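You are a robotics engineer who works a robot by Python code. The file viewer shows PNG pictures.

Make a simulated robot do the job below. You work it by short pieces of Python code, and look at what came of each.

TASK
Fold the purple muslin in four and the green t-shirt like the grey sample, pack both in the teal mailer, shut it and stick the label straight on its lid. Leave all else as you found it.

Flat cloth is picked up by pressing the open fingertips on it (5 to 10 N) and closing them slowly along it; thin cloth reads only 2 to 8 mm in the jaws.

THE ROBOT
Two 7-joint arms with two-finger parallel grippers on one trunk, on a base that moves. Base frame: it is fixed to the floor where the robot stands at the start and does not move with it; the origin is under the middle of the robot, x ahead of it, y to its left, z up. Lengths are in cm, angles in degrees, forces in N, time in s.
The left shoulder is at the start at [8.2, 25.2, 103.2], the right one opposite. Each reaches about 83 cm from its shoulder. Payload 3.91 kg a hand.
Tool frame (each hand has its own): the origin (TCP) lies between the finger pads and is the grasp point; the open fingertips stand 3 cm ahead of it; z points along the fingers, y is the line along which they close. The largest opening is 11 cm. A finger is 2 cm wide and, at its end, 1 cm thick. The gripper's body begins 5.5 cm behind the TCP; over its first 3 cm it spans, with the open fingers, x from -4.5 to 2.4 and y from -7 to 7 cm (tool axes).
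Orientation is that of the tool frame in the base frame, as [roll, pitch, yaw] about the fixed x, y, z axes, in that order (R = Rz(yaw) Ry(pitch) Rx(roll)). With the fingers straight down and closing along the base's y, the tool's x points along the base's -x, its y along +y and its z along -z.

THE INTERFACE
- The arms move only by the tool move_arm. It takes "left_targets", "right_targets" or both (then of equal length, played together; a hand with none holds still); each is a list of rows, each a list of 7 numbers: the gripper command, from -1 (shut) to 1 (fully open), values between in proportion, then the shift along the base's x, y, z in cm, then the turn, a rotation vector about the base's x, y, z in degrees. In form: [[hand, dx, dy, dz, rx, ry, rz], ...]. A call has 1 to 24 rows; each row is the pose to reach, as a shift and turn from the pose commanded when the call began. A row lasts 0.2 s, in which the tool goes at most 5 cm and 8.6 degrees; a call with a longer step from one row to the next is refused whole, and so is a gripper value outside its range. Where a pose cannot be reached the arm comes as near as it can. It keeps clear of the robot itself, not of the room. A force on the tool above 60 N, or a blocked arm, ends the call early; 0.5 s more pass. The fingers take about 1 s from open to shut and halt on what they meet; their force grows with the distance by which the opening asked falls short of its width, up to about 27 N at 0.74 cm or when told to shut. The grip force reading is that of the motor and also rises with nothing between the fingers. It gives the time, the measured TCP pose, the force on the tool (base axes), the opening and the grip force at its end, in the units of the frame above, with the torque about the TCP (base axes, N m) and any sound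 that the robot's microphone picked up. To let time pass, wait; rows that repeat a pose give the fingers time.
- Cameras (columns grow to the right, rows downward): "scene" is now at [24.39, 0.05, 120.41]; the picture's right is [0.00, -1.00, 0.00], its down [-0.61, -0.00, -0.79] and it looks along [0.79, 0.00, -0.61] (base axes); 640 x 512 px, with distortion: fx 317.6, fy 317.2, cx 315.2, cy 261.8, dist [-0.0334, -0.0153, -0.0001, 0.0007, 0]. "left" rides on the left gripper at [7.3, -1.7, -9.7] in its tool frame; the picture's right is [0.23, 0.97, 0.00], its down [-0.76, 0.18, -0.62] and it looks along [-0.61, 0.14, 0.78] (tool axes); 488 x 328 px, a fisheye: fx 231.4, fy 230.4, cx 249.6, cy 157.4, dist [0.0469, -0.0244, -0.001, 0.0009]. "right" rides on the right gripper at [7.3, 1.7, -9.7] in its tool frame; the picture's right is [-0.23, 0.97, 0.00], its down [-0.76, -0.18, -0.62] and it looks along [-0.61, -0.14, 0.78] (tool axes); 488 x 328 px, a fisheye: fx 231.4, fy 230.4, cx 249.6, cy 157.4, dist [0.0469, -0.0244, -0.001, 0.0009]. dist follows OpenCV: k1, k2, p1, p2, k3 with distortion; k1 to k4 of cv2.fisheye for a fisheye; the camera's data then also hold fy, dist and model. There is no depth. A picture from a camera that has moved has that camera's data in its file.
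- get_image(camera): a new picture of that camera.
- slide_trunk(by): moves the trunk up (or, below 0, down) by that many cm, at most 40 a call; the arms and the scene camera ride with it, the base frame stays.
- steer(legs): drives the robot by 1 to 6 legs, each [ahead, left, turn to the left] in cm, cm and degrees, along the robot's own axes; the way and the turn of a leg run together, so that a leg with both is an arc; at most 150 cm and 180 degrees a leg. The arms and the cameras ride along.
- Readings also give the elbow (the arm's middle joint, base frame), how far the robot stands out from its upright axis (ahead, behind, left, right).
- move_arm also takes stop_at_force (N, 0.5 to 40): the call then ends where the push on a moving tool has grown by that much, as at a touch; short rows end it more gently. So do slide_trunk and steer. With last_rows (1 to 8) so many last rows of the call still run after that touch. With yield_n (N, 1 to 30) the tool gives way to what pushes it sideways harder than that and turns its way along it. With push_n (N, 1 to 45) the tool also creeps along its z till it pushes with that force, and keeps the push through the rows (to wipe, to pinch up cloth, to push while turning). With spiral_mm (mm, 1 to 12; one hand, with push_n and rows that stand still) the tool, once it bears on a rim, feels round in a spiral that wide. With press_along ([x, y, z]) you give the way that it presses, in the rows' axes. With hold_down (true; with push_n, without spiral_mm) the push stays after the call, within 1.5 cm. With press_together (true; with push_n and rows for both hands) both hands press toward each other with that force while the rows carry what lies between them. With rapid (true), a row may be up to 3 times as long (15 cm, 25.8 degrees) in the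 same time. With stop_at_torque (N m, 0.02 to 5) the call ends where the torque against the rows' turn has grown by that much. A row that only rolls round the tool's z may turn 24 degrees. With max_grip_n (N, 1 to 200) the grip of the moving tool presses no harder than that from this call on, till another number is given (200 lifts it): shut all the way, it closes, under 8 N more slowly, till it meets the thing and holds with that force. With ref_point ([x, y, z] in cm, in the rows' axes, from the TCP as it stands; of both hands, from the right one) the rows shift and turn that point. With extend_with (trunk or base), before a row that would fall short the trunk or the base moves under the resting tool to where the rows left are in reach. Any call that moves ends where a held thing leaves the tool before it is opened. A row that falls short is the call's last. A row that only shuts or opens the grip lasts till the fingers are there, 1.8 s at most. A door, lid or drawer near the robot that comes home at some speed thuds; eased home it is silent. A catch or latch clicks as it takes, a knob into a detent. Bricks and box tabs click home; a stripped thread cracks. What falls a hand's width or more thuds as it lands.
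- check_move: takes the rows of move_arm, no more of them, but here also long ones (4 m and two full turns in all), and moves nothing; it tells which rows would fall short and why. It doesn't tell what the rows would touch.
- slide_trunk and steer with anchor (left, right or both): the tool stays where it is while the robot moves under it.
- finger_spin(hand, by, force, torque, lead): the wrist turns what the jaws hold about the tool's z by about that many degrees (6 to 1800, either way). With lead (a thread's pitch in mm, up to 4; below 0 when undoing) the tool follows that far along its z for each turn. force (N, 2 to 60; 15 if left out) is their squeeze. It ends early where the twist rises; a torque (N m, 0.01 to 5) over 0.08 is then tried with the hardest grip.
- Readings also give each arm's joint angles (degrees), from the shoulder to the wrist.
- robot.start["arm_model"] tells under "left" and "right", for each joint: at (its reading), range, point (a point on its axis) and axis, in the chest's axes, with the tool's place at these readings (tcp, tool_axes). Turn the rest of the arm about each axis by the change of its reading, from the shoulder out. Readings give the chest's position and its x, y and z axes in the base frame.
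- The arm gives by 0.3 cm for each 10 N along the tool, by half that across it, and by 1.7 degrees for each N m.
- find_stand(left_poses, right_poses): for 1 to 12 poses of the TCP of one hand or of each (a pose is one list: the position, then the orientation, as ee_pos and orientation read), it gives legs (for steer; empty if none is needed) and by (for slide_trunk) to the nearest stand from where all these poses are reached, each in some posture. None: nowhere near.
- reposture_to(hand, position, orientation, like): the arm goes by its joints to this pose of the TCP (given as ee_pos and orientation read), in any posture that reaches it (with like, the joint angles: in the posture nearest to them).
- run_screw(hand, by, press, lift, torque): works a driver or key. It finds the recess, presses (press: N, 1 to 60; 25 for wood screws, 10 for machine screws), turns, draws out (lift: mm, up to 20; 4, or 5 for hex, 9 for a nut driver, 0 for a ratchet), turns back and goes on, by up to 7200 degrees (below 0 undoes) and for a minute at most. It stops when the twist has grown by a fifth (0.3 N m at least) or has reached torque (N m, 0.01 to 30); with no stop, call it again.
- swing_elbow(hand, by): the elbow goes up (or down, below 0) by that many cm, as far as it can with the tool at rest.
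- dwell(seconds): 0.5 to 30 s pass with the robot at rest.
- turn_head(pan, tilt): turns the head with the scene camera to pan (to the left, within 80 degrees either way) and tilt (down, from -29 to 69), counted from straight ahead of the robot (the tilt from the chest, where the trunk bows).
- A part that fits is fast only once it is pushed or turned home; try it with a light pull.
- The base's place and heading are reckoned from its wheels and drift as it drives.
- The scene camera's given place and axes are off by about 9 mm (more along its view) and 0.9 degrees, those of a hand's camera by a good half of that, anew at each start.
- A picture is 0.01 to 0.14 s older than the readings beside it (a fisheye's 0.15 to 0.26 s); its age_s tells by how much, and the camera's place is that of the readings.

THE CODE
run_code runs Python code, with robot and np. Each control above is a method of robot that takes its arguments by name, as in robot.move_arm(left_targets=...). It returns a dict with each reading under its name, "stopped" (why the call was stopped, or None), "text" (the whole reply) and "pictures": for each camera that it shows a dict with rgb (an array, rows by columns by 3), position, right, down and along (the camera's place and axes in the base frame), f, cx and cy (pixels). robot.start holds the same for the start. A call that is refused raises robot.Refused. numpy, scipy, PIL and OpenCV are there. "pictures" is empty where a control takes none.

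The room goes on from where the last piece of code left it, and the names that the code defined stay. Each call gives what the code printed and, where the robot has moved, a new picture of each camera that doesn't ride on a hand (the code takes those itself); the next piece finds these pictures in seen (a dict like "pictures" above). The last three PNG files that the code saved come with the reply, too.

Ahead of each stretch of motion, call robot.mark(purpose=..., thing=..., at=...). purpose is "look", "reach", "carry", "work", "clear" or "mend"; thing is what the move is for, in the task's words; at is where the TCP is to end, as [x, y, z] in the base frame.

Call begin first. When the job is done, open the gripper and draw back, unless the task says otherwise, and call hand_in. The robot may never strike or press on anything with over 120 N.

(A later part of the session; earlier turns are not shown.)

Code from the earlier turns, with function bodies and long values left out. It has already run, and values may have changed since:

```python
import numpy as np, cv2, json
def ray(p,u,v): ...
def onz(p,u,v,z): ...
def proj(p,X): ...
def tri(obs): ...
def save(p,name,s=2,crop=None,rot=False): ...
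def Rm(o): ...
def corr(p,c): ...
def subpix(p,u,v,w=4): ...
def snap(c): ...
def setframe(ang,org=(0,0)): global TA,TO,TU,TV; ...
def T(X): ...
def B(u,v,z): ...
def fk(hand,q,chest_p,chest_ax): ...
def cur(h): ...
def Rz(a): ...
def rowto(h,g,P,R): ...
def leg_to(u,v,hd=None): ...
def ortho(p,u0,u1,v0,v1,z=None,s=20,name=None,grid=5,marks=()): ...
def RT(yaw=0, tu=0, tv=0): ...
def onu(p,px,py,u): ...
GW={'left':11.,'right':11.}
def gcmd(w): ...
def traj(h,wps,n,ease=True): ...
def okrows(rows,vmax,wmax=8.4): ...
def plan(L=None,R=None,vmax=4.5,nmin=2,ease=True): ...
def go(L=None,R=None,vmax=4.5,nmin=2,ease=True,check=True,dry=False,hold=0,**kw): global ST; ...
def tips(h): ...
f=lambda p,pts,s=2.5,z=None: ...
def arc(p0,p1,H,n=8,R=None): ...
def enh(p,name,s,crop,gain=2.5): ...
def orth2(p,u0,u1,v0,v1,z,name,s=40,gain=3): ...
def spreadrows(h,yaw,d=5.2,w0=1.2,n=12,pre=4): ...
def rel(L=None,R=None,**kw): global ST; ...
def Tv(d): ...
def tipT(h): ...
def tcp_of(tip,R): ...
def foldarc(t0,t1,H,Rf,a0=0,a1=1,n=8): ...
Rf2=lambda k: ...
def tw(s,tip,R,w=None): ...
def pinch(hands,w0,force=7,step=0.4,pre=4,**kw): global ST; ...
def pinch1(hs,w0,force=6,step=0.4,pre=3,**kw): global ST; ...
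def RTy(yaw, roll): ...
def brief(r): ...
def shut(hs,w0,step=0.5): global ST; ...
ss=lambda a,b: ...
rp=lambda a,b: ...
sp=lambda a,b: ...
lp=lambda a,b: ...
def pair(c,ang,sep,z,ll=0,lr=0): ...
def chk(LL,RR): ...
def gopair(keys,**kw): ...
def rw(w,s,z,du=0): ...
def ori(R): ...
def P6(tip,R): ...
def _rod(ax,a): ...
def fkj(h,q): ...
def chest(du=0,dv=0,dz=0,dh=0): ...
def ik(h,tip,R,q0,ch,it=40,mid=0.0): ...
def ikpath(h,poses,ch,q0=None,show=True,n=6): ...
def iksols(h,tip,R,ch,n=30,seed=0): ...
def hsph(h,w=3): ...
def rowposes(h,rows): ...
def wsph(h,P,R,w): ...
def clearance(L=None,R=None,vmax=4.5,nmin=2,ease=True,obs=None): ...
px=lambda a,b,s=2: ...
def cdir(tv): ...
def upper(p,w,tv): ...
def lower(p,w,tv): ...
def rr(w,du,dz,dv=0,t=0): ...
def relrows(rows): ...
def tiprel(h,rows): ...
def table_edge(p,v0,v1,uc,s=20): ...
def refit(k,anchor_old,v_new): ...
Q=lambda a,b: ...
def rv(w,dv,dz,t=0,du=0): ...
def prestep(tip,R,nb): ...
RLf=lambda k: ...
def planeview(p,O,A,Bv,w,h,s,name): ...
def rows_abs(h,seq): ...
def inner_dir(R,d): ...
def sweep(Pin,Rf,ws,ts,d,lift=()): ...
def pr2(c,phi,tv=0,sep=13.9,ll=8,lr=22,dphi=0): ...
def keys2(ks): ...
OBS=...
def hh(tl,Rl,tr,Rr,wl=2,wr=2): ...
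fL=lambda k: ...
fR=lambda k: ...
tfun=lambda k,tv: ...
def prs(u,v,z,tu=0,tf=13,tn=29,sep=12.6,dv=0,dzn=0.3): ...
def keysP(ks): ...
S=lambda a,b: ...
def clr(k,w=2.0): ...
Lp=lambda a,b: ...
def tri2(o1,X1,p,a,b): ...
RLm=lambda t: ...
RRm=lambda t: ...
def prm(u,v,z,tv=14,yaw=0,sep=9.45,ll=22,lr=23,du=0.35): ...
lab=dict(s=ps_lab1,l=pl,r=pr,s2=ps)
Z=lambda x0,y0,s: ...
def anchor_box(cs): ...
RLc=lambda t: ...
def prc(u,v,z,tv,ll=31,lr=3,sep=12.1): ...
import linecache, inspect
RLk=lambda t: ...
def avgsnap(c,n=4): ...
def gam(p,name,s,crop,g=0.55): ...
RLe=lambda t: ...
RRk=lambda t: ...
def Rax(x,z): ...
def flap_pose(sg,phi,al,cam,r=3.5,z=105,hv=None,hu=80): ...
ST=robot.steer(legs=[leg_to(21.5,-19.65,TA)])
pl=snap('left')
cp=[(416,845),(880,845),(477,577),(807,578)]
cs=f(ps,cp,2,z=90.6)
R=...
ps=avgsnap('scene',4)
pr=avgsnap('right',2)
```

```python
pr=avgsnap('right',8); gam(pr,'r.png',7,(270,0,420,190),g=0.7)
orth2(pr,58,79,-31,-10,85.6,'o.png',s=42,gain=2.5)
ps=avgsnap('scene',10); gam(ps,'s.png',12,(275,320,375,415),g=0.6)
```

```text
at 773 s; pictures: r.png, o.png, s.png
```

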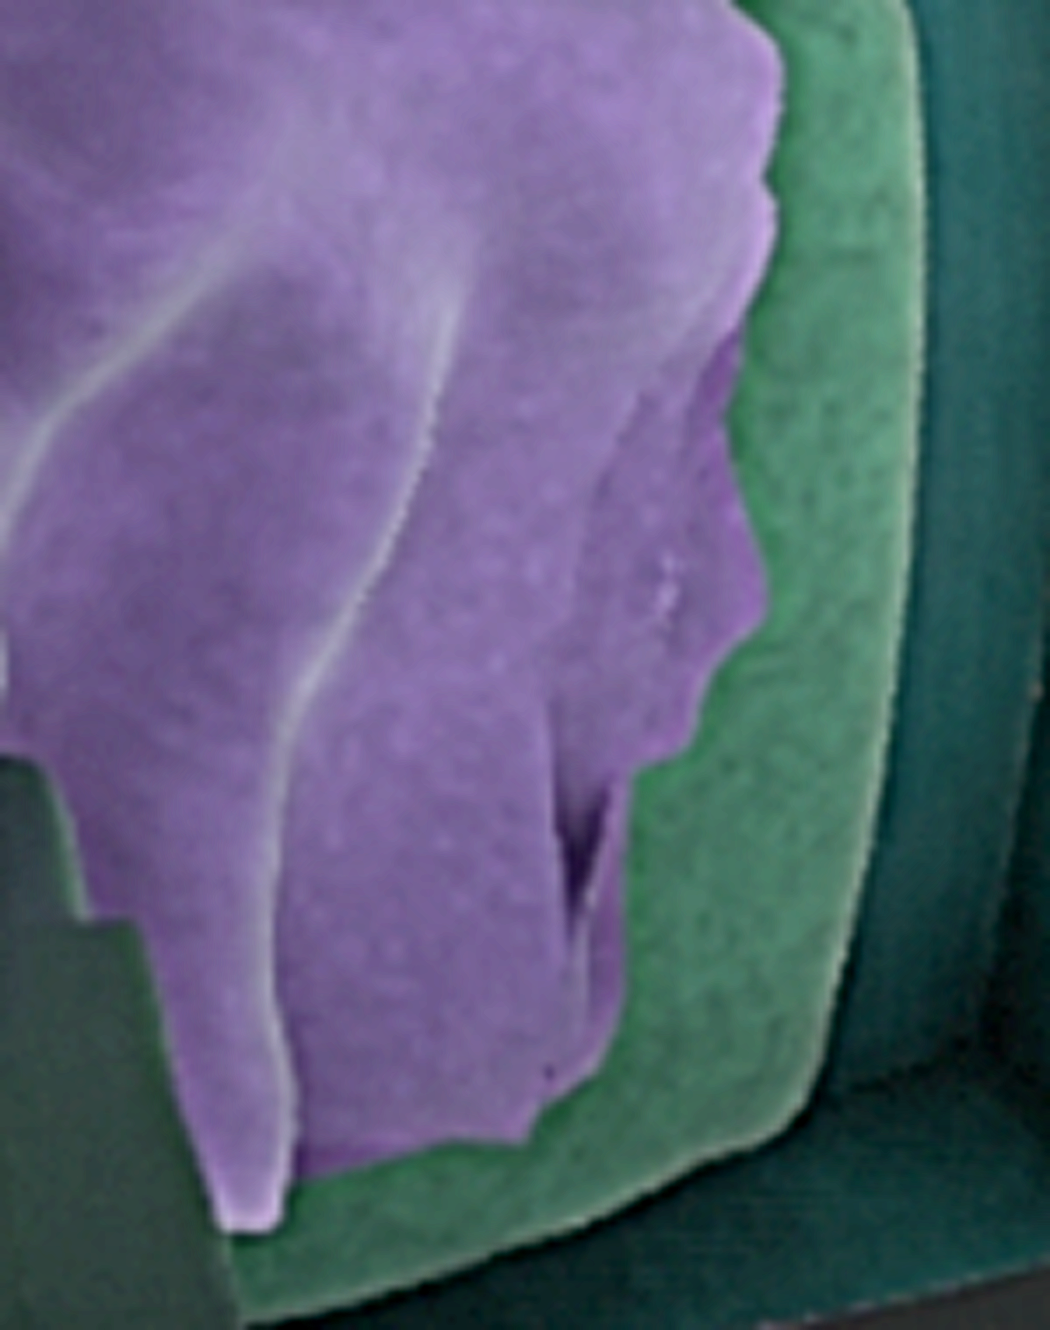

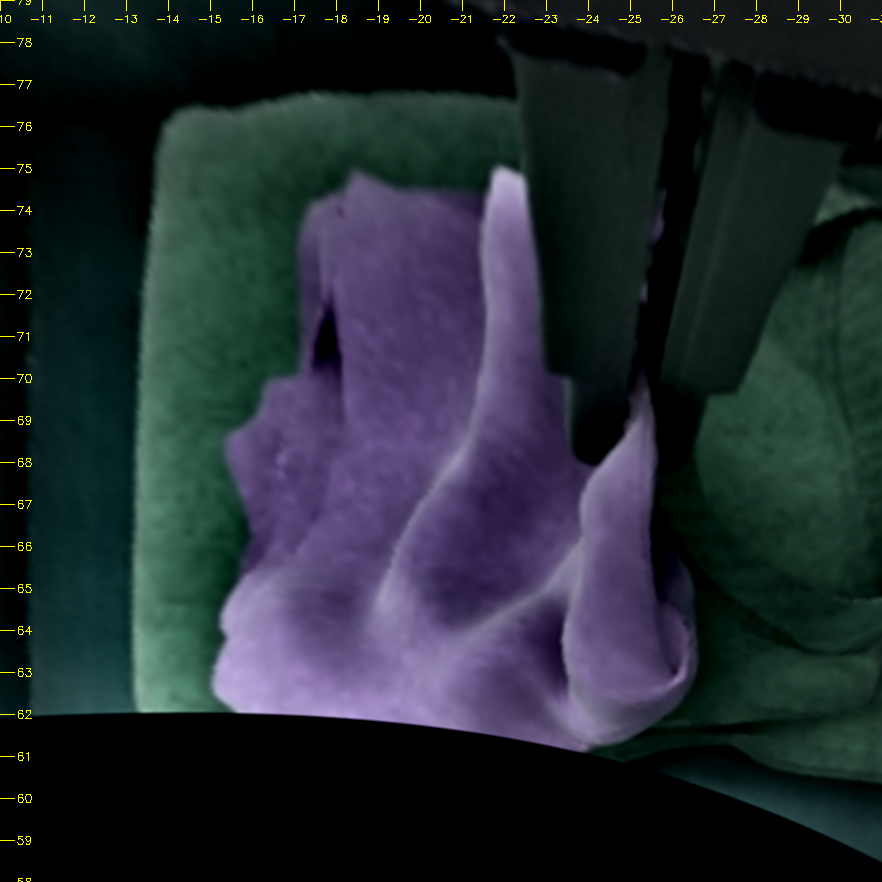

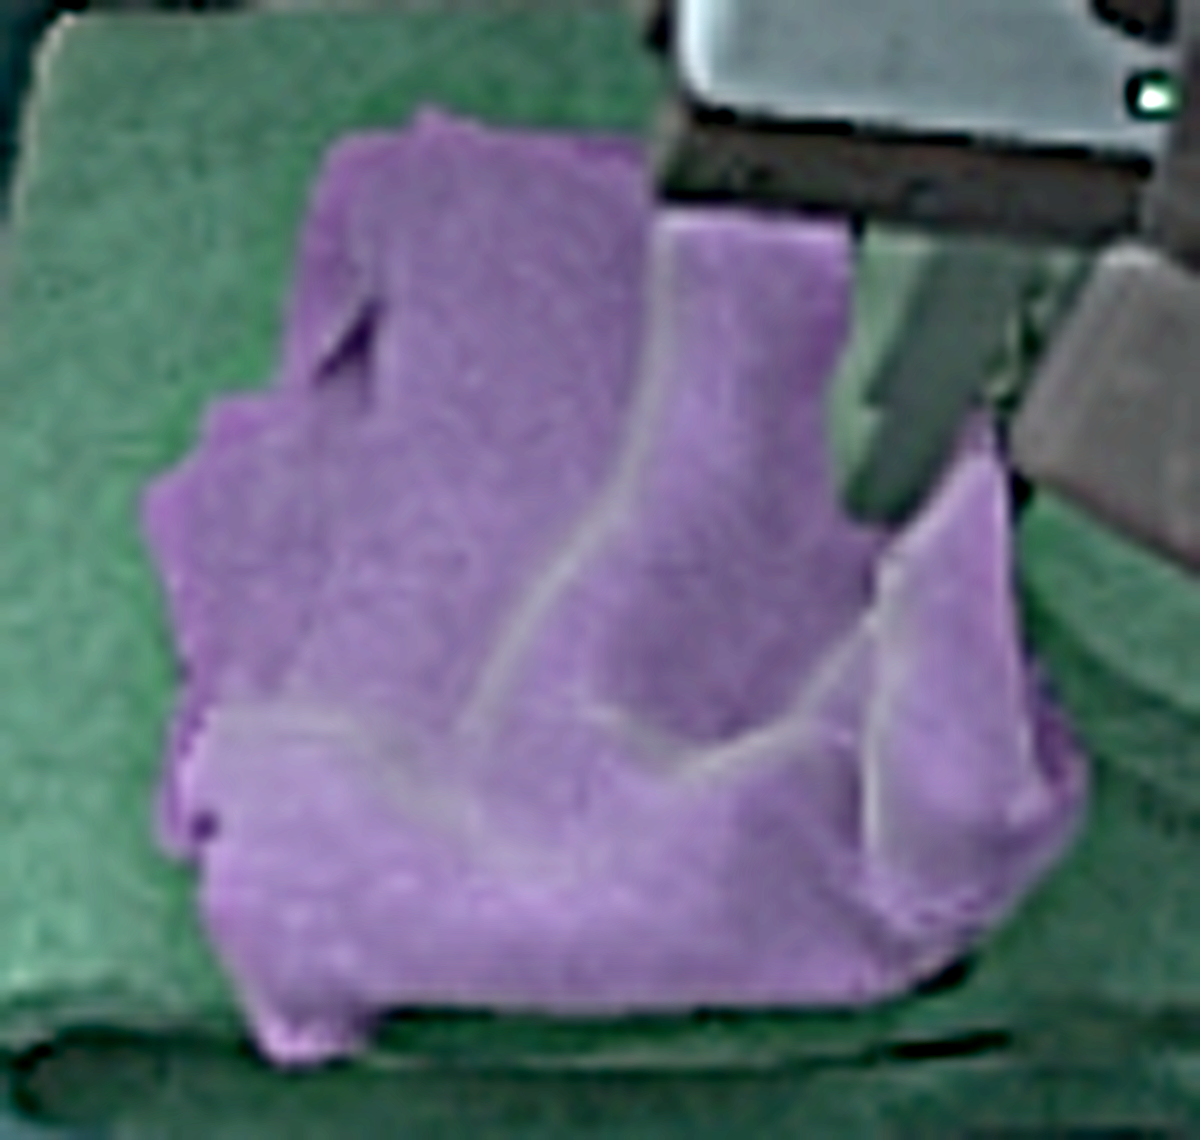

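```python
def campose(h,tip,R):
    c=np.array([7.3,-1.7 if h=='left' else 1.7,-9.7]); al=np.array([-0.61,0.14 if h=='left' else -0.14,0.78])
    P=B(*tcp_of(np.array(tip,float),R))+R@c; return T(P),Tv(R@al),P
def seepix(h,tip,R,X):
    _,_,P=campose(h,tip,R); d=R.T@(B(*X)-P); s=1 if h=='left' else -1
    r=np.array([0.23*s,0.97,0]); dn=np.array([-0.76,0.18*s,-0.62]); al=np.array([-0.61,0.14*s,0.78])
    x,y,z=d@r,d@dn,d@al; th=np.arctan2(np.hypot(x,y),z); k=231*th/np.hypot(x,y)
    return np.round([249.6+k*x,157.4+k*y,np.linalg.norm(d)],0)
X=(70,-16,85.8)
for tip,R in[((69,-9,93),RT(0,-50,0)),((70,-8,93),RT(0,-55,-10)),((71,-8,93),RT(-20,-45,-10)),((71,-7,94),RT(-30,-40,0)),((70,-8,94),RT(-45,-30,0)),((70,-9,94),RT(-60,-25,0))]:
    tip=np.array(tip,float); print(tip,campose('left',tip,R)[0].round(0),seepix('left',tip,R,X),round(hh(tip,R,tipT('right'),cur('right')[1],5,0.3),1),chk([(tip,R)],None)[:90])
```

```text
[69. -9. 93.] [ 62.  -0. 102.] [257.  87.  24.] 8.8 every row is in reach
[70. -8. 93.] [ 64.   1. 103.] [258.  88.  25.] 10.0 every row is in reach
[71. -8. 93.] [ 65.   2. 103.] [245.  77.  25.] 9.5 every row is in reach
[71. -7. 94.] [ 64.   3. 102.] [232.  66.  26.] 10.3 every row is in reach
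[70. -8. 94.] [ 64.   2. 103.] [227.  86.  26.] 9.4 every row is in reach
[70. -9. 94.] [ 65.   1. 103.] [231.  94.  25.] 8.8 left hand would fall short: row 1 (row 1: joint 7 at its end (1 is at the shoulder); short
at 773 s; pictures: scene
```

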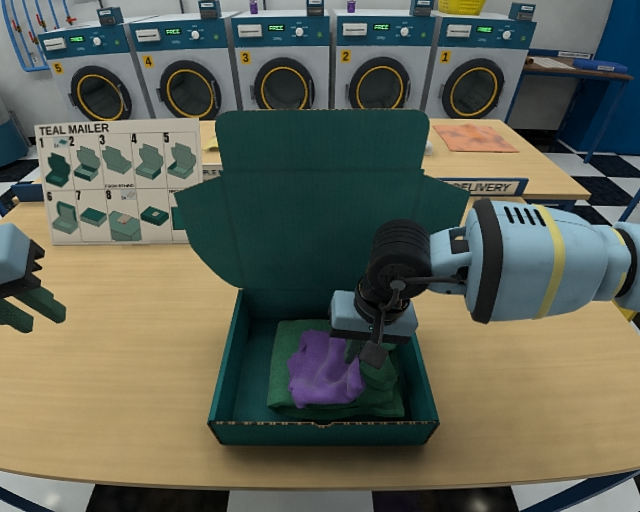

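```python
sq=[((68.3,-25.2,86.6),RT(0,9,0),1.2),((68.3,-26.1,86.55),RT(0,7,0),1.9),((68.3,-27.2,86.6),RT(0,5,0),1.9),((68.3,-28.3,86.7),RT(0,3,0),1.9),((68.3,-29.2,87.0),RT(0,1,0),1.9),((68.3,-29.6,88.6),RT(0,0,0),1.9),((68.5,-29.6,92),RT(0,0,0),1.9),((69,-30,95.5),RT(0,1,0),1.9),((69.5,-30.5,97.5),RT(0,2,0),1.9)]
a=dict(right_targets=rows_abs('right',sq)); t=robot.check_move(**a)['text']; print(t)
if 'every' in t:
    robot.mark(purpose='clear',thing='purple muslin',at=list(map(float,B(69.5,-30.5,100.5))))
    ST=robot.move_arm(**a); GW['right']=1.9; brief(ST)
    ps=avgsnap('scene',6); gam(ps,'s.png',7,(250,300,420,430),g=0.6); pr=avgsnap('right',4); gam(pr,'r.png',2,(0,0,488,328),g=0.7); orth2(ps,57,80,-33,-9,85.8,'o.png',s=38,gain=2.5)
```

```text
every row is in reach
l tip [ 62.89  13.04 103.97] ori [-175.0, 13.8, -139.7] F [ 0.12 -0.26 -0.5 ] M [0.05 0.01 0.01] w 2.81 gf 0.1 q7 -101.7 elb [ 40.  37. 117.]
r tip [ 69.52 -30.46  97.54] ori [178.3, 0.2, -160.3] F [-0.48 -0.15  0.2 ] M [ 0.03 -0.09  0.02] w 1.89 gf 0.0 q7 -109.1 elb [ 57. -59. 121.]
t 775.6 base [ 21.66 -18.3 ] 19.8 stopped None []
at 776 s; pictures: scene, s.png, r.png, o.png
```

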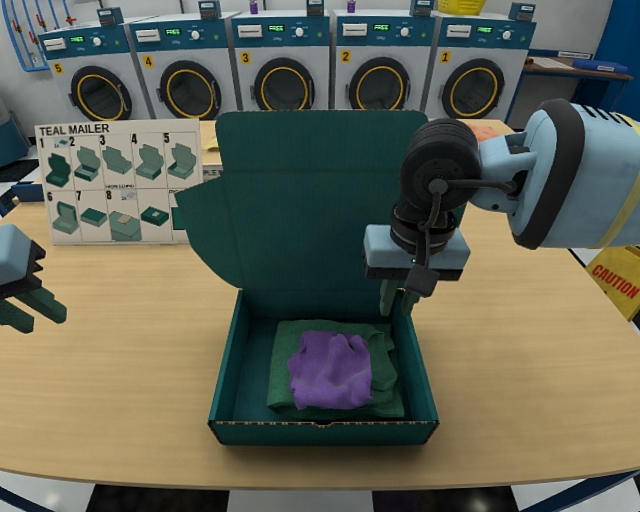

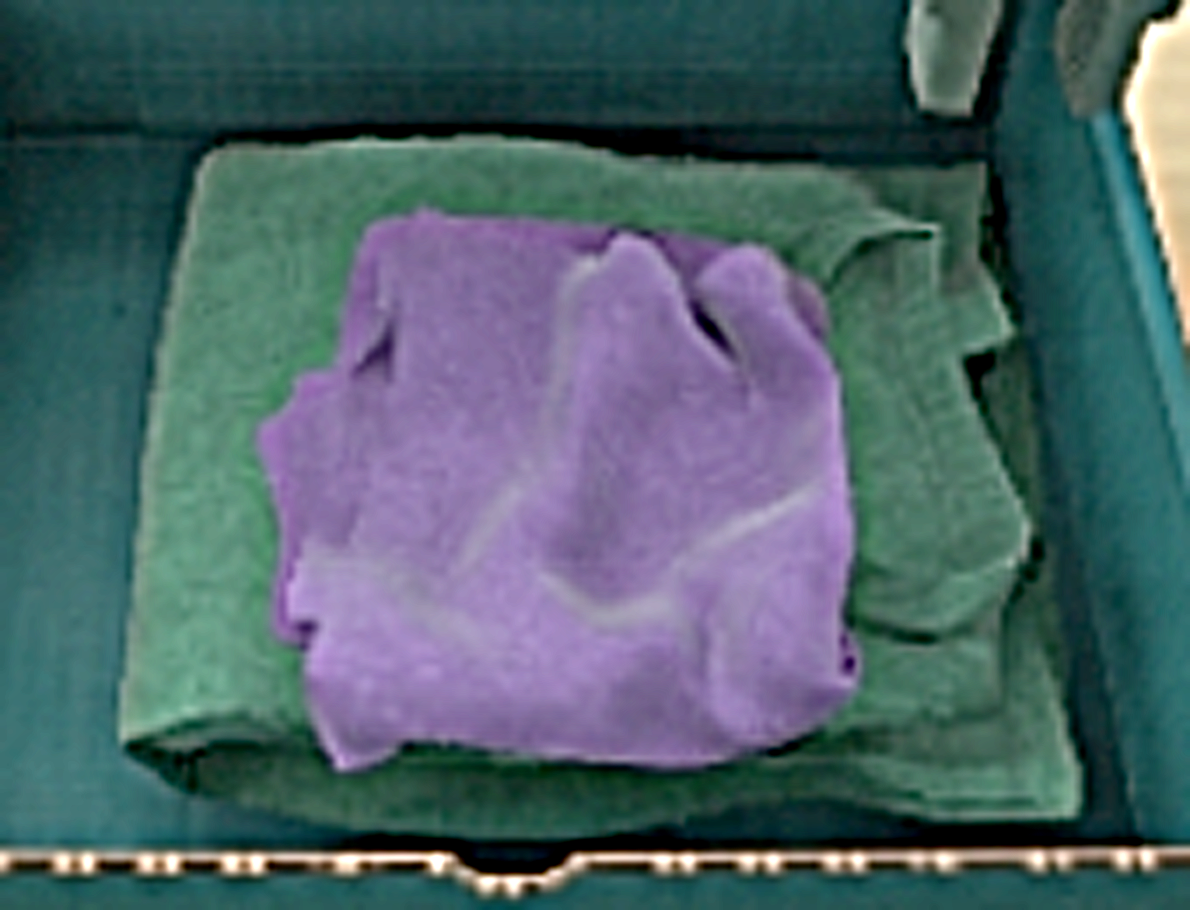

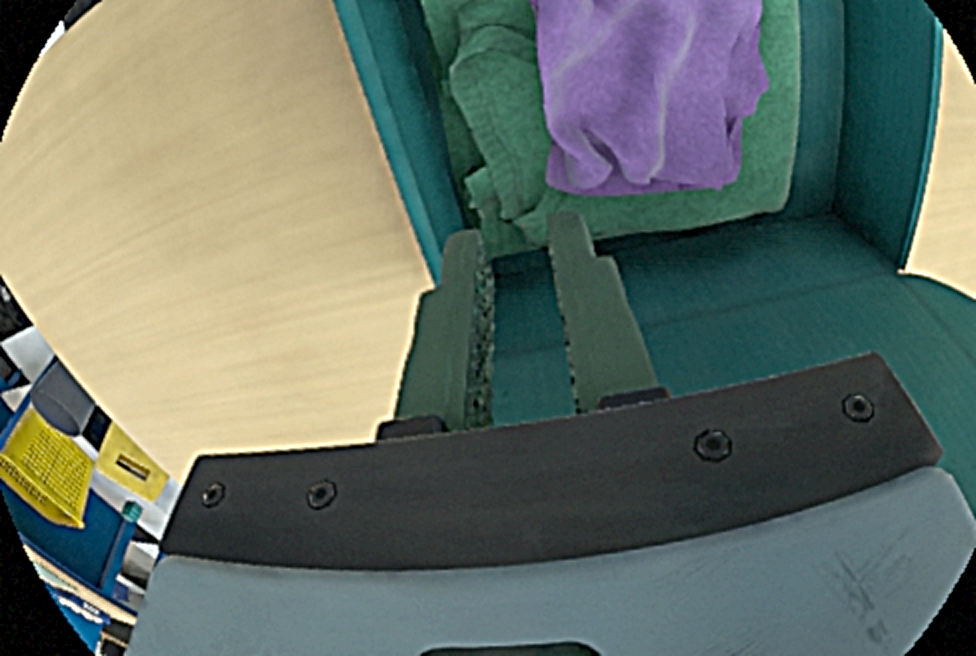

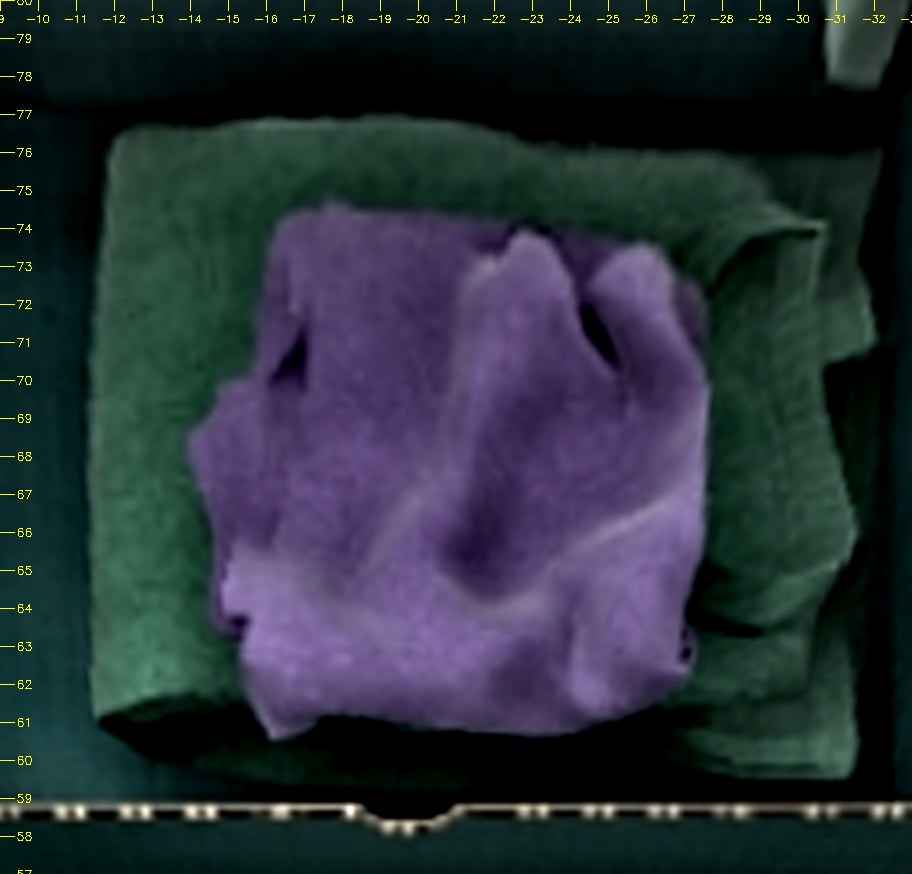

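```python
gam(ps,'s.png',4,(150,95,490,310),g=0.55)
pl=avgsnap('left',4); gam(pl,'l.png',3,(0,30,300,260),g=0.6)
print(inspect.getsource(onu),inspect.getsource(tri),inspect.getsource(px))
```

```text
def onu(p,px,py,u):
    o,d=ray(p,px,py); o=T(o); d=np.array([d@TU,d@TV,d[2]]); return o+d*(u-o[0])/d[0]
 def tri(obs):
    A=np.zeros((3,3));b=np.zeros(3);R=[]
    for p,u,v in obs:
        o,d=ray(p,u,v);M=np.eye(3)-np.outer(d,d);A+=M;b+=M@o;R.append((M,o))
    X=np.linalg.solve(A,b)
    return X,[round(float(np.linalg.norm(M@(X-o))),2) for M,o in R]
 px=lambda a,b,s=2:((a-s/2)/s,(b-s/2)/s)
at 776 s; pictures: s.png, l.png
```

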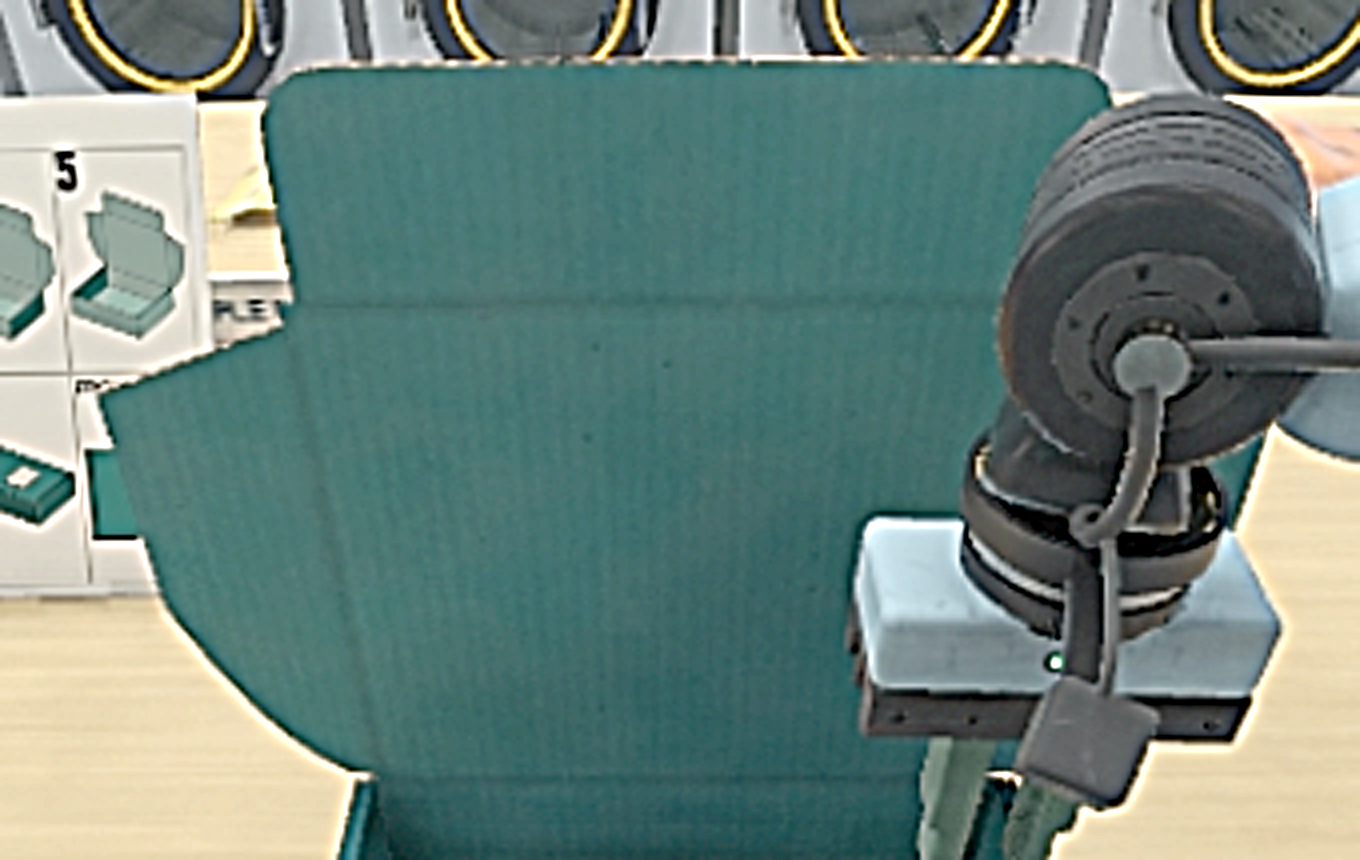

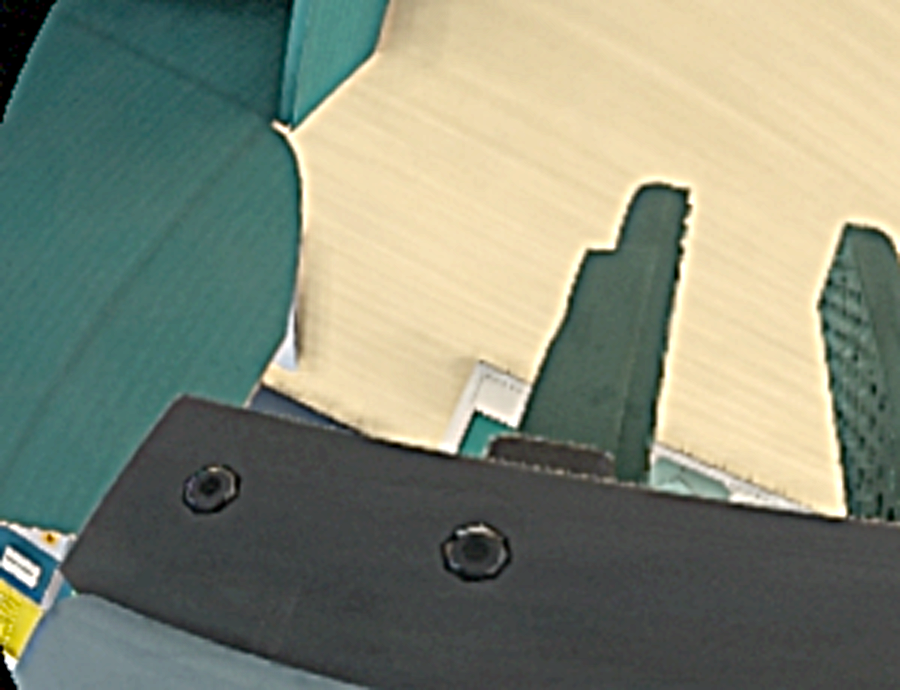

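```python
S=lambda a,b:(150+(a-2)/4,95+(b-2)/4)
for n,pt in dict(hingeLbot=(380,777),hingeLtop=(293,335),tuckrootL=(293,305),tuckrootM=(700,303),tucktop=(700,62),tucktopL=(300,68),flaptipTop=(98,397),flaptipLow=(158,592),c1=(220,672),c2=(290,742),lidh=(700,777)).items():
    print(n,onu(ps,*S(*pt),80).round(1))
print('right flap (earlier picture)',[onu(ps,a,b,80).round(1) for a,b in((470,191),(453,245),(424,175),(423,170),(400,289))])
Lp=lambda a,b:((a-1.5)/3,30+(b-1.5)/3)
print('left cam hinge line on u=80',[onu(pl,*Lp(*a),80).round(1) for a in((265,130),(150,245),(60,370),(5,480))])
print('left cam outline',[onu(pl,*Lp(*a),80).round(1) for a in((298,175),(298,270),(283,340),(247,405),(60,535))])
X,e=tri([(ps,*S(158,592)),(pl,*Lp(283,340))]); print(T(X),e)
```

```text
hingeLbot [80.  -5.9 90.7]
hingeLtop [ 80.   -6.4 112.5]
tuckrootL [ 80.   -6.6 113.6]
tuckrootM [ 80.  -20.  113.6]
tucktop [ 80.  -19.9 121.1]
tucktopL [ 80.   -8.3 121.1]
flaptipTop [ 80.    0.9 110.2]
flaptipLow [ 80.    1.2 101.5]
c1 [80.  -0.2 97.2]
c2 [80.  -2.3 93. ]
lidh [ 80.  -20.3  90.7]
right flap (earlier picture) [array([ 80. , -40.2, 110.5]), array([ 80. , -40.6, 100.8]), array([ 80. , -33.3, 112.9]), array([ 80. , -33. , 113.6]), array([ 80. , -33.9,  90.5])]
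left cam hinge line on u=80 [array([80. , -5.6, 91.4]), array([80. , -6. , 99.8]), array([ 80. ,  -5.8, 106.4]), array([ 80. ,  -5.4, 111.1])]
left cam outline [array([80. , -2.5, 92.9]), array([80. ,  0.4, 97.6]), array([ 80. ,   1.6, 100.8]), array([ 80. ,   1.8, 104. ]), array([ 80. ,  -2.3, 111.6])]
[ 80.63   1.54 100.72] [0.21, 0.21]
at 776 s; pictures: none, as the robot has not moved
```

```python
HV={1:-6.0,-1:-34.1}; HU={1:80.2,-1:80.4}
def fp(sg,phi,back=0,al=40,r=3.8,z=104.5):
    t,R=flap_pose(sg,phi,al,-1,r=r,z=z,hv=HV[sg],hu=HU[sg]); return t-back*Tv(R[:,2]),R
for phi in(90,100,105,110,115):
    a,b=fp(1,phi),fp(-1,phi); print(phi,round(hh(a[0],a[1],b[0],b[1],0.7,0.7),1))
ch=chest()
for h,sg in(('left',1),('right',-1)):
    ikpath(h,[(np.array([72,-19.65+sg*26,109]),RT(sg*50,-sg*20,0)),fp(sg,0,9.5),fp(sg,0),fp(sg,45),fp(sg,90),fp(sg,110)],ch)
OB2={k:v for k,v in OBS.items() if k!='lid'}; OB2.update(lid=((79.9,-33.5,90),(80.7,-6,121)),fl=((79.9,-6,95),(80.7,1.5,111)),fr=((79.9,-41.5,95),(80.7,-33.5,111)))
L=[tw(0.55,(73,9,109.5),RT(60,-22,5),5),tw(1,*fp(1,0,9.5),5)]
R=[tw(0.3,(68.5,-39,103),RT(-25,10,0),3),tw(0.68,(73,-46.5,110.5),RT(-62,28,0),5),tw(1,*fp(-1,0,9.5),5)]
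clearance(L,R,obs=OB2); go(L,R,dry=True)
```

```text
90 13.7
100 9.1
105 6.9
110 4.8
115 1.9
  l [ 72.   6. 109.] [120.  53. -72.  96. -70.  97. -83.] err 0.0 elb [ 49.  32. 118.]
  l [ 80.   4. 112.] [119.  44. -72.  71. -59.  91. -57.] err 0.0 elb [ 53.  28. 118.]
  l [ 80.  -2. 104.] [112.  42. -74.  78. -63.  79. -54.] err 0.0 elb [ 54.  27. 115.]
  l [ 78.  -3. 104.] [119.  53. -84. 112. -96.  59.  17.] err 0.0 elb [ 50.  31. 117.]
  l [ 76.  -6. 104.] [ 124.   37.  -89.  119. -120.   87.   83.] err 0.0 elb [ 55.  24. 120.]
  l [ 77.  -7. 104.] [ 124.   26.  -90.  112. -120.  101.  102.] err 0.0 elb [ 58.  18. 120.]
  r [ 72. -46. 109.] [134.  57. -91.  95. -63.  90. -88.] err 0.0 elb [ 47. -70. 122.]
  r [ 80. -44. 112.] [130.  47. -91.  68. -48.  87. -65.] err 0.0 elb [ 51. -66. 121.]
  r [ 80. -38. 104.] [123.  46. -93.  77. -50.  74. -62.] err 0.0 elb [ 53. -65. 119.]
  r [ 78. -37. 104.] [ 138.   56. -108.  112.  -86.   47.   12.] err 0.0 elb [ 47. -70. 123.]
  r [ 77. -34. 104.] [ 143.   39. -111.  121. -114.   71.   88.] err 0.0 elb [ 52. -63. 127.]
  r [ 77. -33. 104.] [ 143.   28. -110.  114. -110.   84.  107.] err 0.0 elb [ 55. -57. 129.]
n 20 hand-hand [31. 32. 33. 35. 36. 38. 39. 40. 42. 45. 47. 48. 48. 49. 49. 49. 48. 48. 47. 47.] {('lid', 'r'): (5.1, 5), ('fl', 'l'): (3.1, 16), ('fr', 'r'): (3.2, 17)}
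CHECK n= 20 every row is in reach
at 776 s; pictures: scene
```

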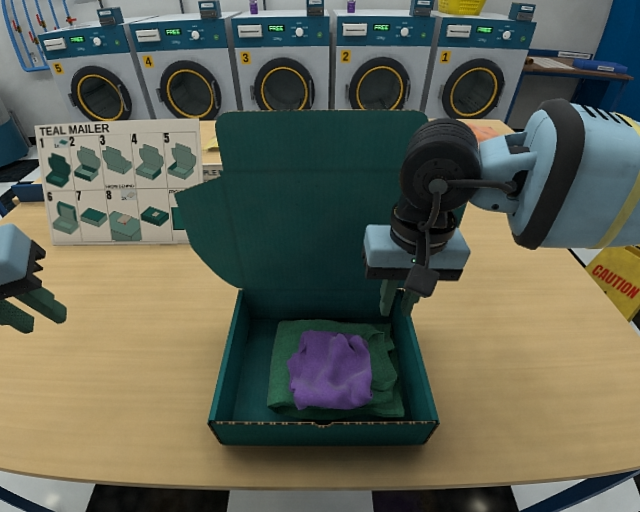

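```python
robot.mark(purpose='reach',thing='teal mailer',at=list(map(float,B(*tcp_of(*fp(-1,0))))))
go(L,R)
ps=avgsnap('scene',2); save(ps,'s.png',2); pl=avgsnap('left',3); pr=avgsnap('right',3); gam(pl,'l.png',2,(0,0,488,328),g=0.7); gam(pr,'r.png',2,(0,0,488,328),g=0.7)
```

```text
rows 20
l tip [ 80.2    3.9  111.85] ori [179.8, -39.8, -70.3] F [-0.2  -0.25  0.  ] M [ 0.03 -0.    0.01] w 5.11 gf 0.1 q7 -56.8 elb [ 53.  28. 118.]
r tip [ 80.43 -44.01 111.72] ori [179.8, -40.2, 109.9] F [-0.28 -1.07  1.3 ] M [-0.   -0.04 -0.01] w 4.88 gf 0.0 q7 -65.6 elb [ 51. -66. 121.]
t 780.0 base [ 21.66 -18.3 ] 19.8 stopped None []
at 780 s; pictures: scene, s.png, l.png, r.png
```

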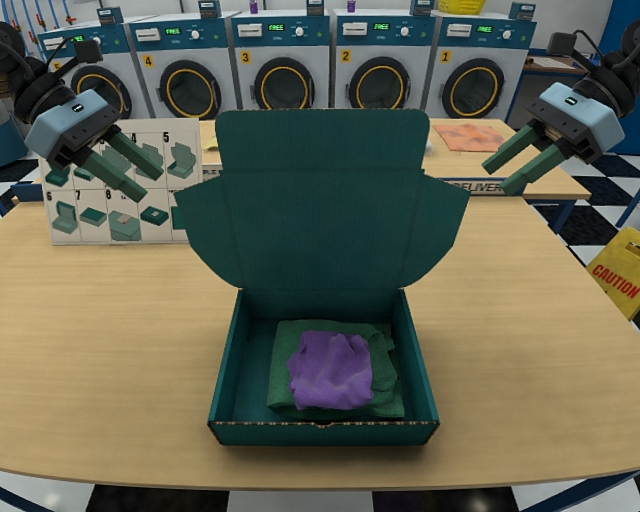

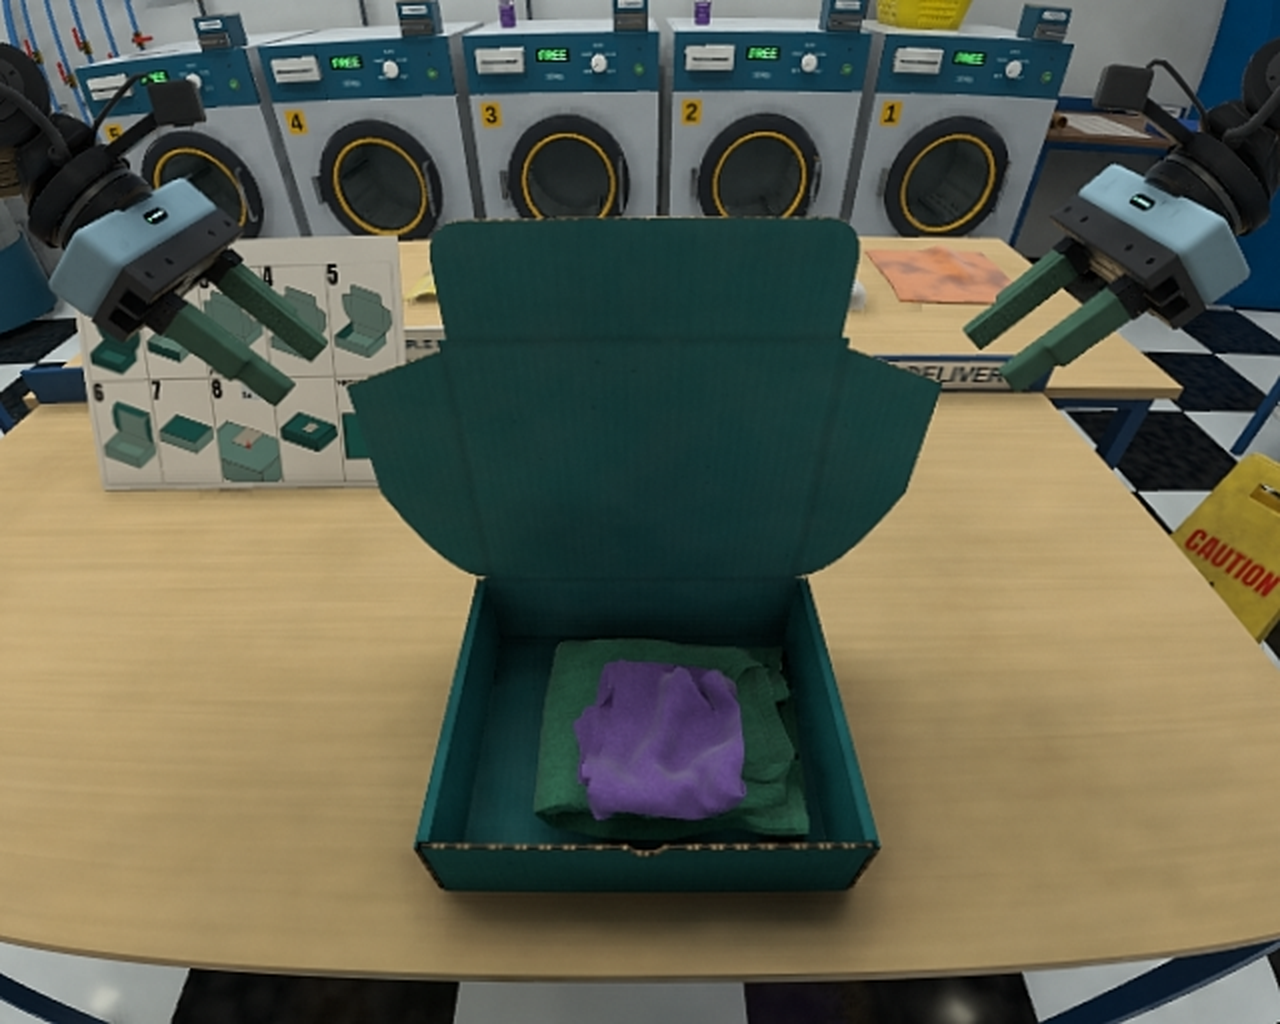

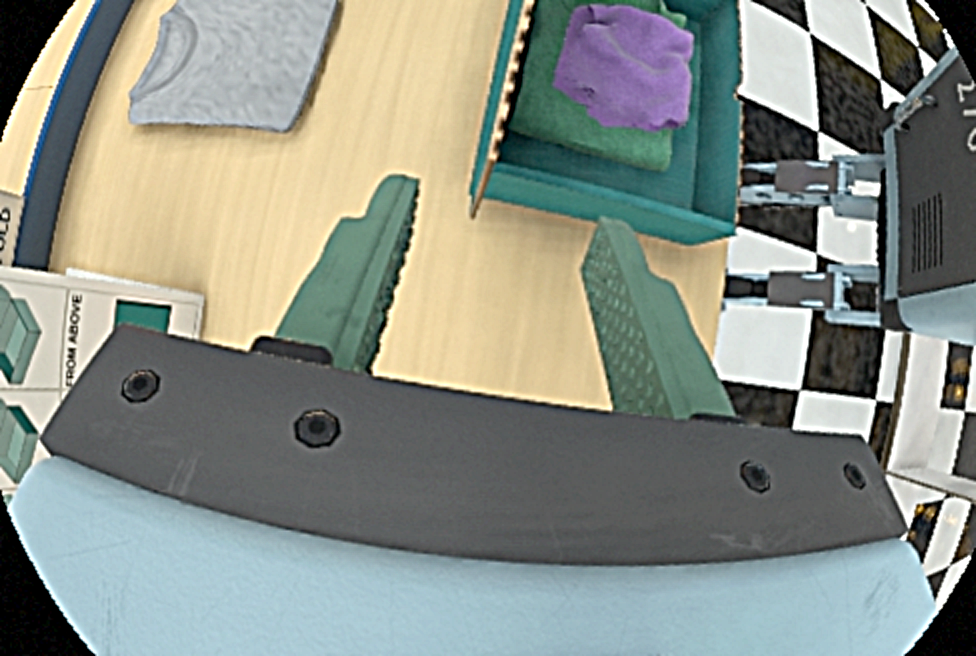

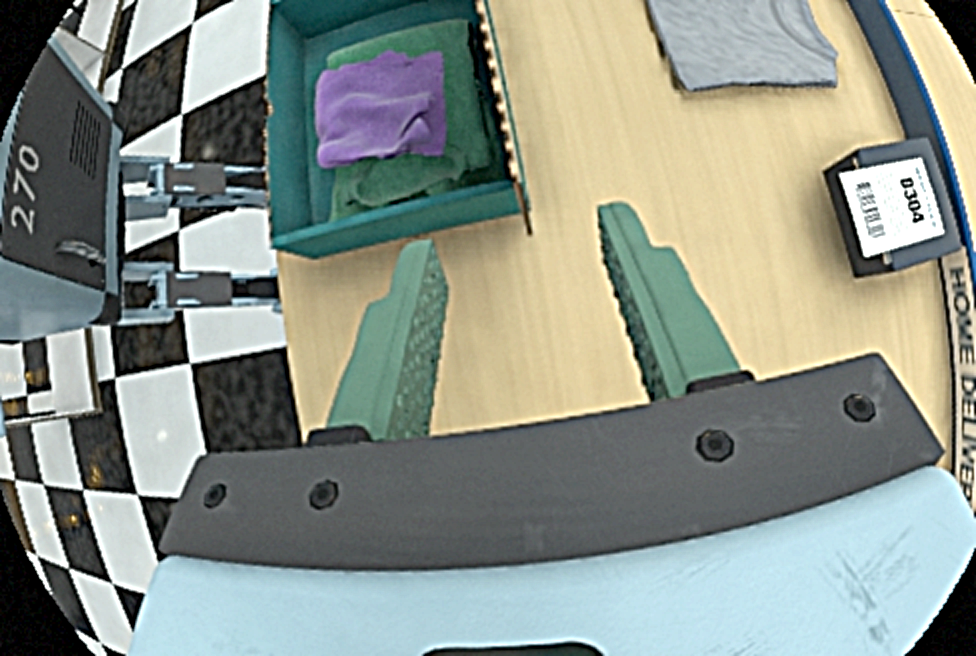

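```python
lab['s3']=avgsnap('scene',4); lab['r3']=pr; lab['l3']=pl
gam(pl,'l.png',6,(190,0,320,130),g=0.7); gam(pr,'r.png',6,(200,0,330,130),g=0.7)
for n,p,a,b in(('L',pl,(349,387),(474,215)),('R',pr,(940,383),(530,234))):
    X,e=tri([(ps,*px(*a)),(p,*px(*b))]); print(n,T(X).round(2),e,'own cam on z=110.3',T(onz(p,*px(*b),110.3)).round(2))
print(T(pl['position']),T(pr['position']))
```

```text
L [ 81.23   2.45 109.14] [0.86, 0.86] own cam on z=110.3 [ 80.85   3.48 110.3 ]
R [ 81.28 -42.06 109.11] [1.1, 1.1] own cam on z=110.3 [ 80.75 -43.25 110.3 ]
[ 81.65   6.94 124.75] [ 81.37 -46.47 125.65]
at 780 s; pictures: l.png, r.png
```

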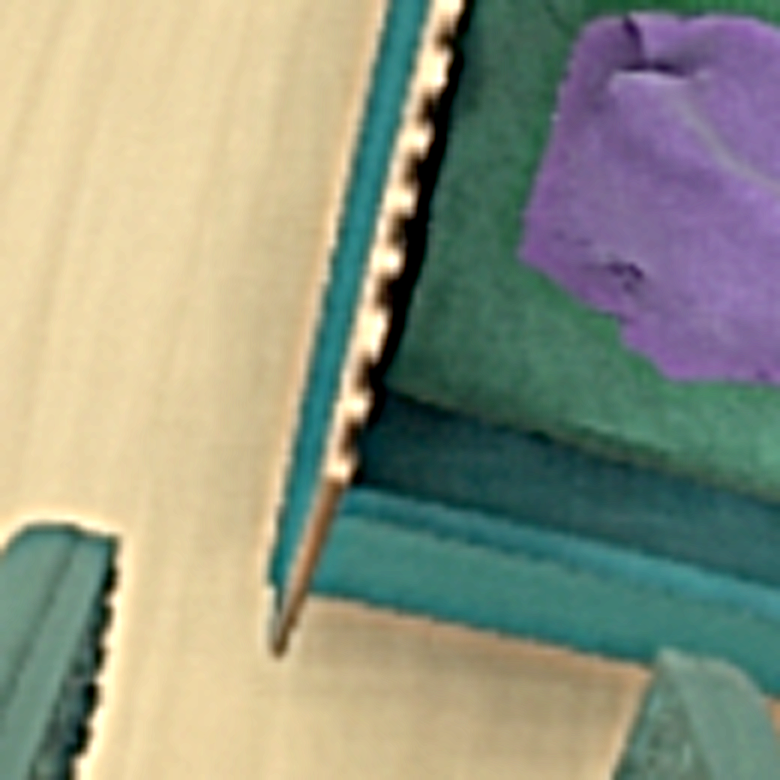

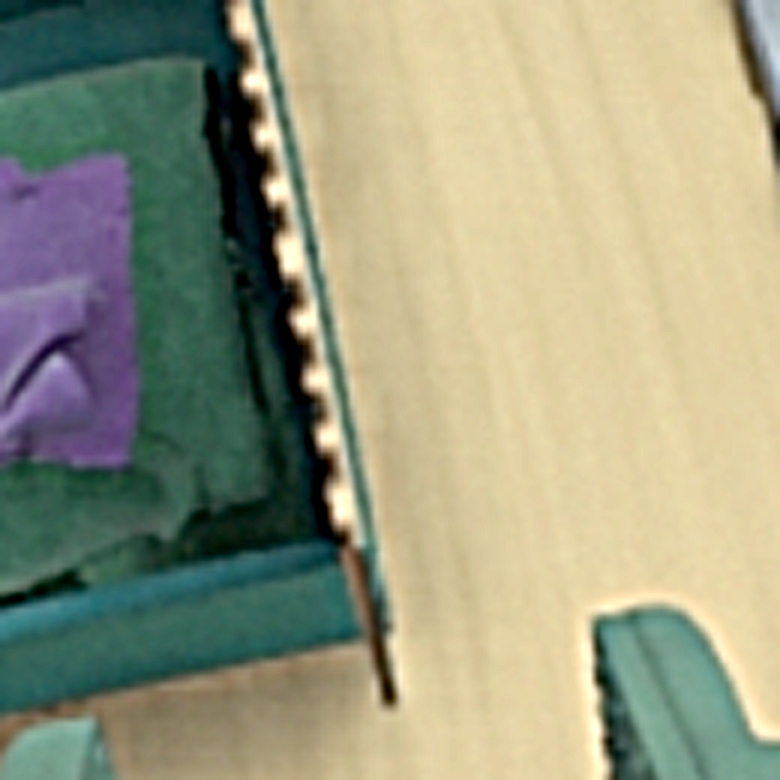

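```python
Lq=lambda a,b:(190+(a-3)/6,(b-3)/6); Rq=lambda a,b:(200+(a-3)/6,(b-3)/6)
print('L low corner',T(onz(pl,*Lq(278,655),101)).round(2),'R',T(onz(pr,*Rq(390,703),101)).round(2))
print('L flap top edge pts',[T(onz(pl,*Lq(*a),z)).round(2) for a,z in(((335,485),110.3),((440,40),112.5),((385,270),111.4))])
print('R flap top edge pts',[T(onz(pr,*Rq(*a),z)).round(2) for a,z in(((350,545),110.3),((243,20),112.5),((295,290),111.4))])
print('L wall back bottom',T(onz(pl,*Lq(270,580),82.1)).round(2),T(onz(pl,*Lq(388,10),82.1)).round(2),'R',T(onz(pr,*Rq(390,625),82.1)).round(2),T(onz(pr,*Rq(268,10),82.1)).round(2))
print('fingers L',[np.round(proj(pl,x),0) for x in tips('left')],'R',[np.round(proj(pr,x),0) for x in tips('right')])
```

```text
L low corner [ 80.38   1.45 101.  ] R [ 80.37 -41.32 101.  ]
L flap top edge pts [array([ 80.61,   1.58, 110.3 ]), array([ 80.6 ,  -2.92, 112.5 ]), array([ 80.61,  -0.56, 111.4 ])]
R flap top edge pts [array([ 80.64, -41.34, 110.3 ]), array([ 80.75, -35.38, 112.5 ]), array([ 80.64, -38.53, 111.4 ])]
L wall back bottom [80.06 -5.28 82.1 ] [ 80.09 -28.22  82.1 ] R [ 80.07 -34.85  82.1 ] [80.34 -9.53 82.1 ]
fingers L [array([[207.,  86.]]), array([[203., 117.]]), array([[297., 105.]]), array([[286., 133.]])] R [array([[217., 119.]]), array([[226., 145.]]), array([[297., 103.]]), array([[301., 131.]])]
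at 780 s; pictures: none, as the robot has not moved
```

```python
HV={1:-5.9,-1:-34.0}; HU={1:80.48,-1:80.52}
def both(seq,**kw):
    global ST
    a=dict(left_targets=rows_abs('left',[s[0] for s in seq]),right_targets=rows_abs('right',[s[1] for s in seq]))
    t=robot.check_move(**a)['text']
    if 'every' not in t: print(t); return False
    ST=robot.move_arm(**a,**kw); GW['left']=seq[-1][0][2]; GW['right']=seq[-1][1][2]; brief(ST); return True
sq=[[(*fp(sg,0,b),w) for sg in(1,-1)] for b,w in((8,4.4),(5.5,3.6),(3,2.8),(1,2.0),(0,1.4),(0,0.75),(0,0.75))]
both(sq)
robot.mark(purpose='work',thing='teal mailer',at=list(map(float,B(*tcp_of(*fp(-1,105))))))
sq=[[(*fp(sg,p),0.75) for sg in(1,-1)] for p in(4,10,17,24,30)]
both(sq)
ps=avgsnap('scene',2); save(ps,'s.png',2); pl=avgsnap('left',3); pr=avgsnap('right',3); gam(pl,'l.png',2,(0,0,488,328),g=0.7); gam(pr,'r.png',2,(0,0,488,328),g=0.7)
```

```text
l tip [ 80.48  -2.1  104.48] ori [-179.7, -40.1, -70.4] F [ 0.19 -0.07  0.2 ] M [ 0.04  0.03 -0.02] w 0.81 gf 0.1 q7 -54.4 elb [ 54.  27. 115.]
r tip [ 80.49 -37.84 104.51] ori [179.9, -40.0, 109.6] F [ 0.2  -1.24  1.3 ] M [0.02 0.   0.04] w 0.7 gf 0.1 q7 -62.3 elb [ 53. -65. 119.]
t 782.1 base [ 21.66 -18.3 ] 19.8 stopped None []
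l tip [ 78.57  -2.66 104.5 ] ori [179.9, -40.3, -40.7] F [0.92 0.2  0.3 ] M [ 0.1   0.02 -0.03] w 0.59 gf 1.6 q7 -11.1 elb [ 50.  31. 116.]
r tip [ 78.56 -37.22 104.55] ori [-179.7, -40.2, 79.8] F [-0.06 -1.36  0.5 ] M [0.15 0.14 0.3 ] w 0.89 gf 4.7 q7 -18.8 elb [ 48. -70. 121.]
t 784.4 base [ 21.66 -18.3 ] 19.8 stopped None []
at 785 s; pictures: scene, s.png, l.png, r.png
```

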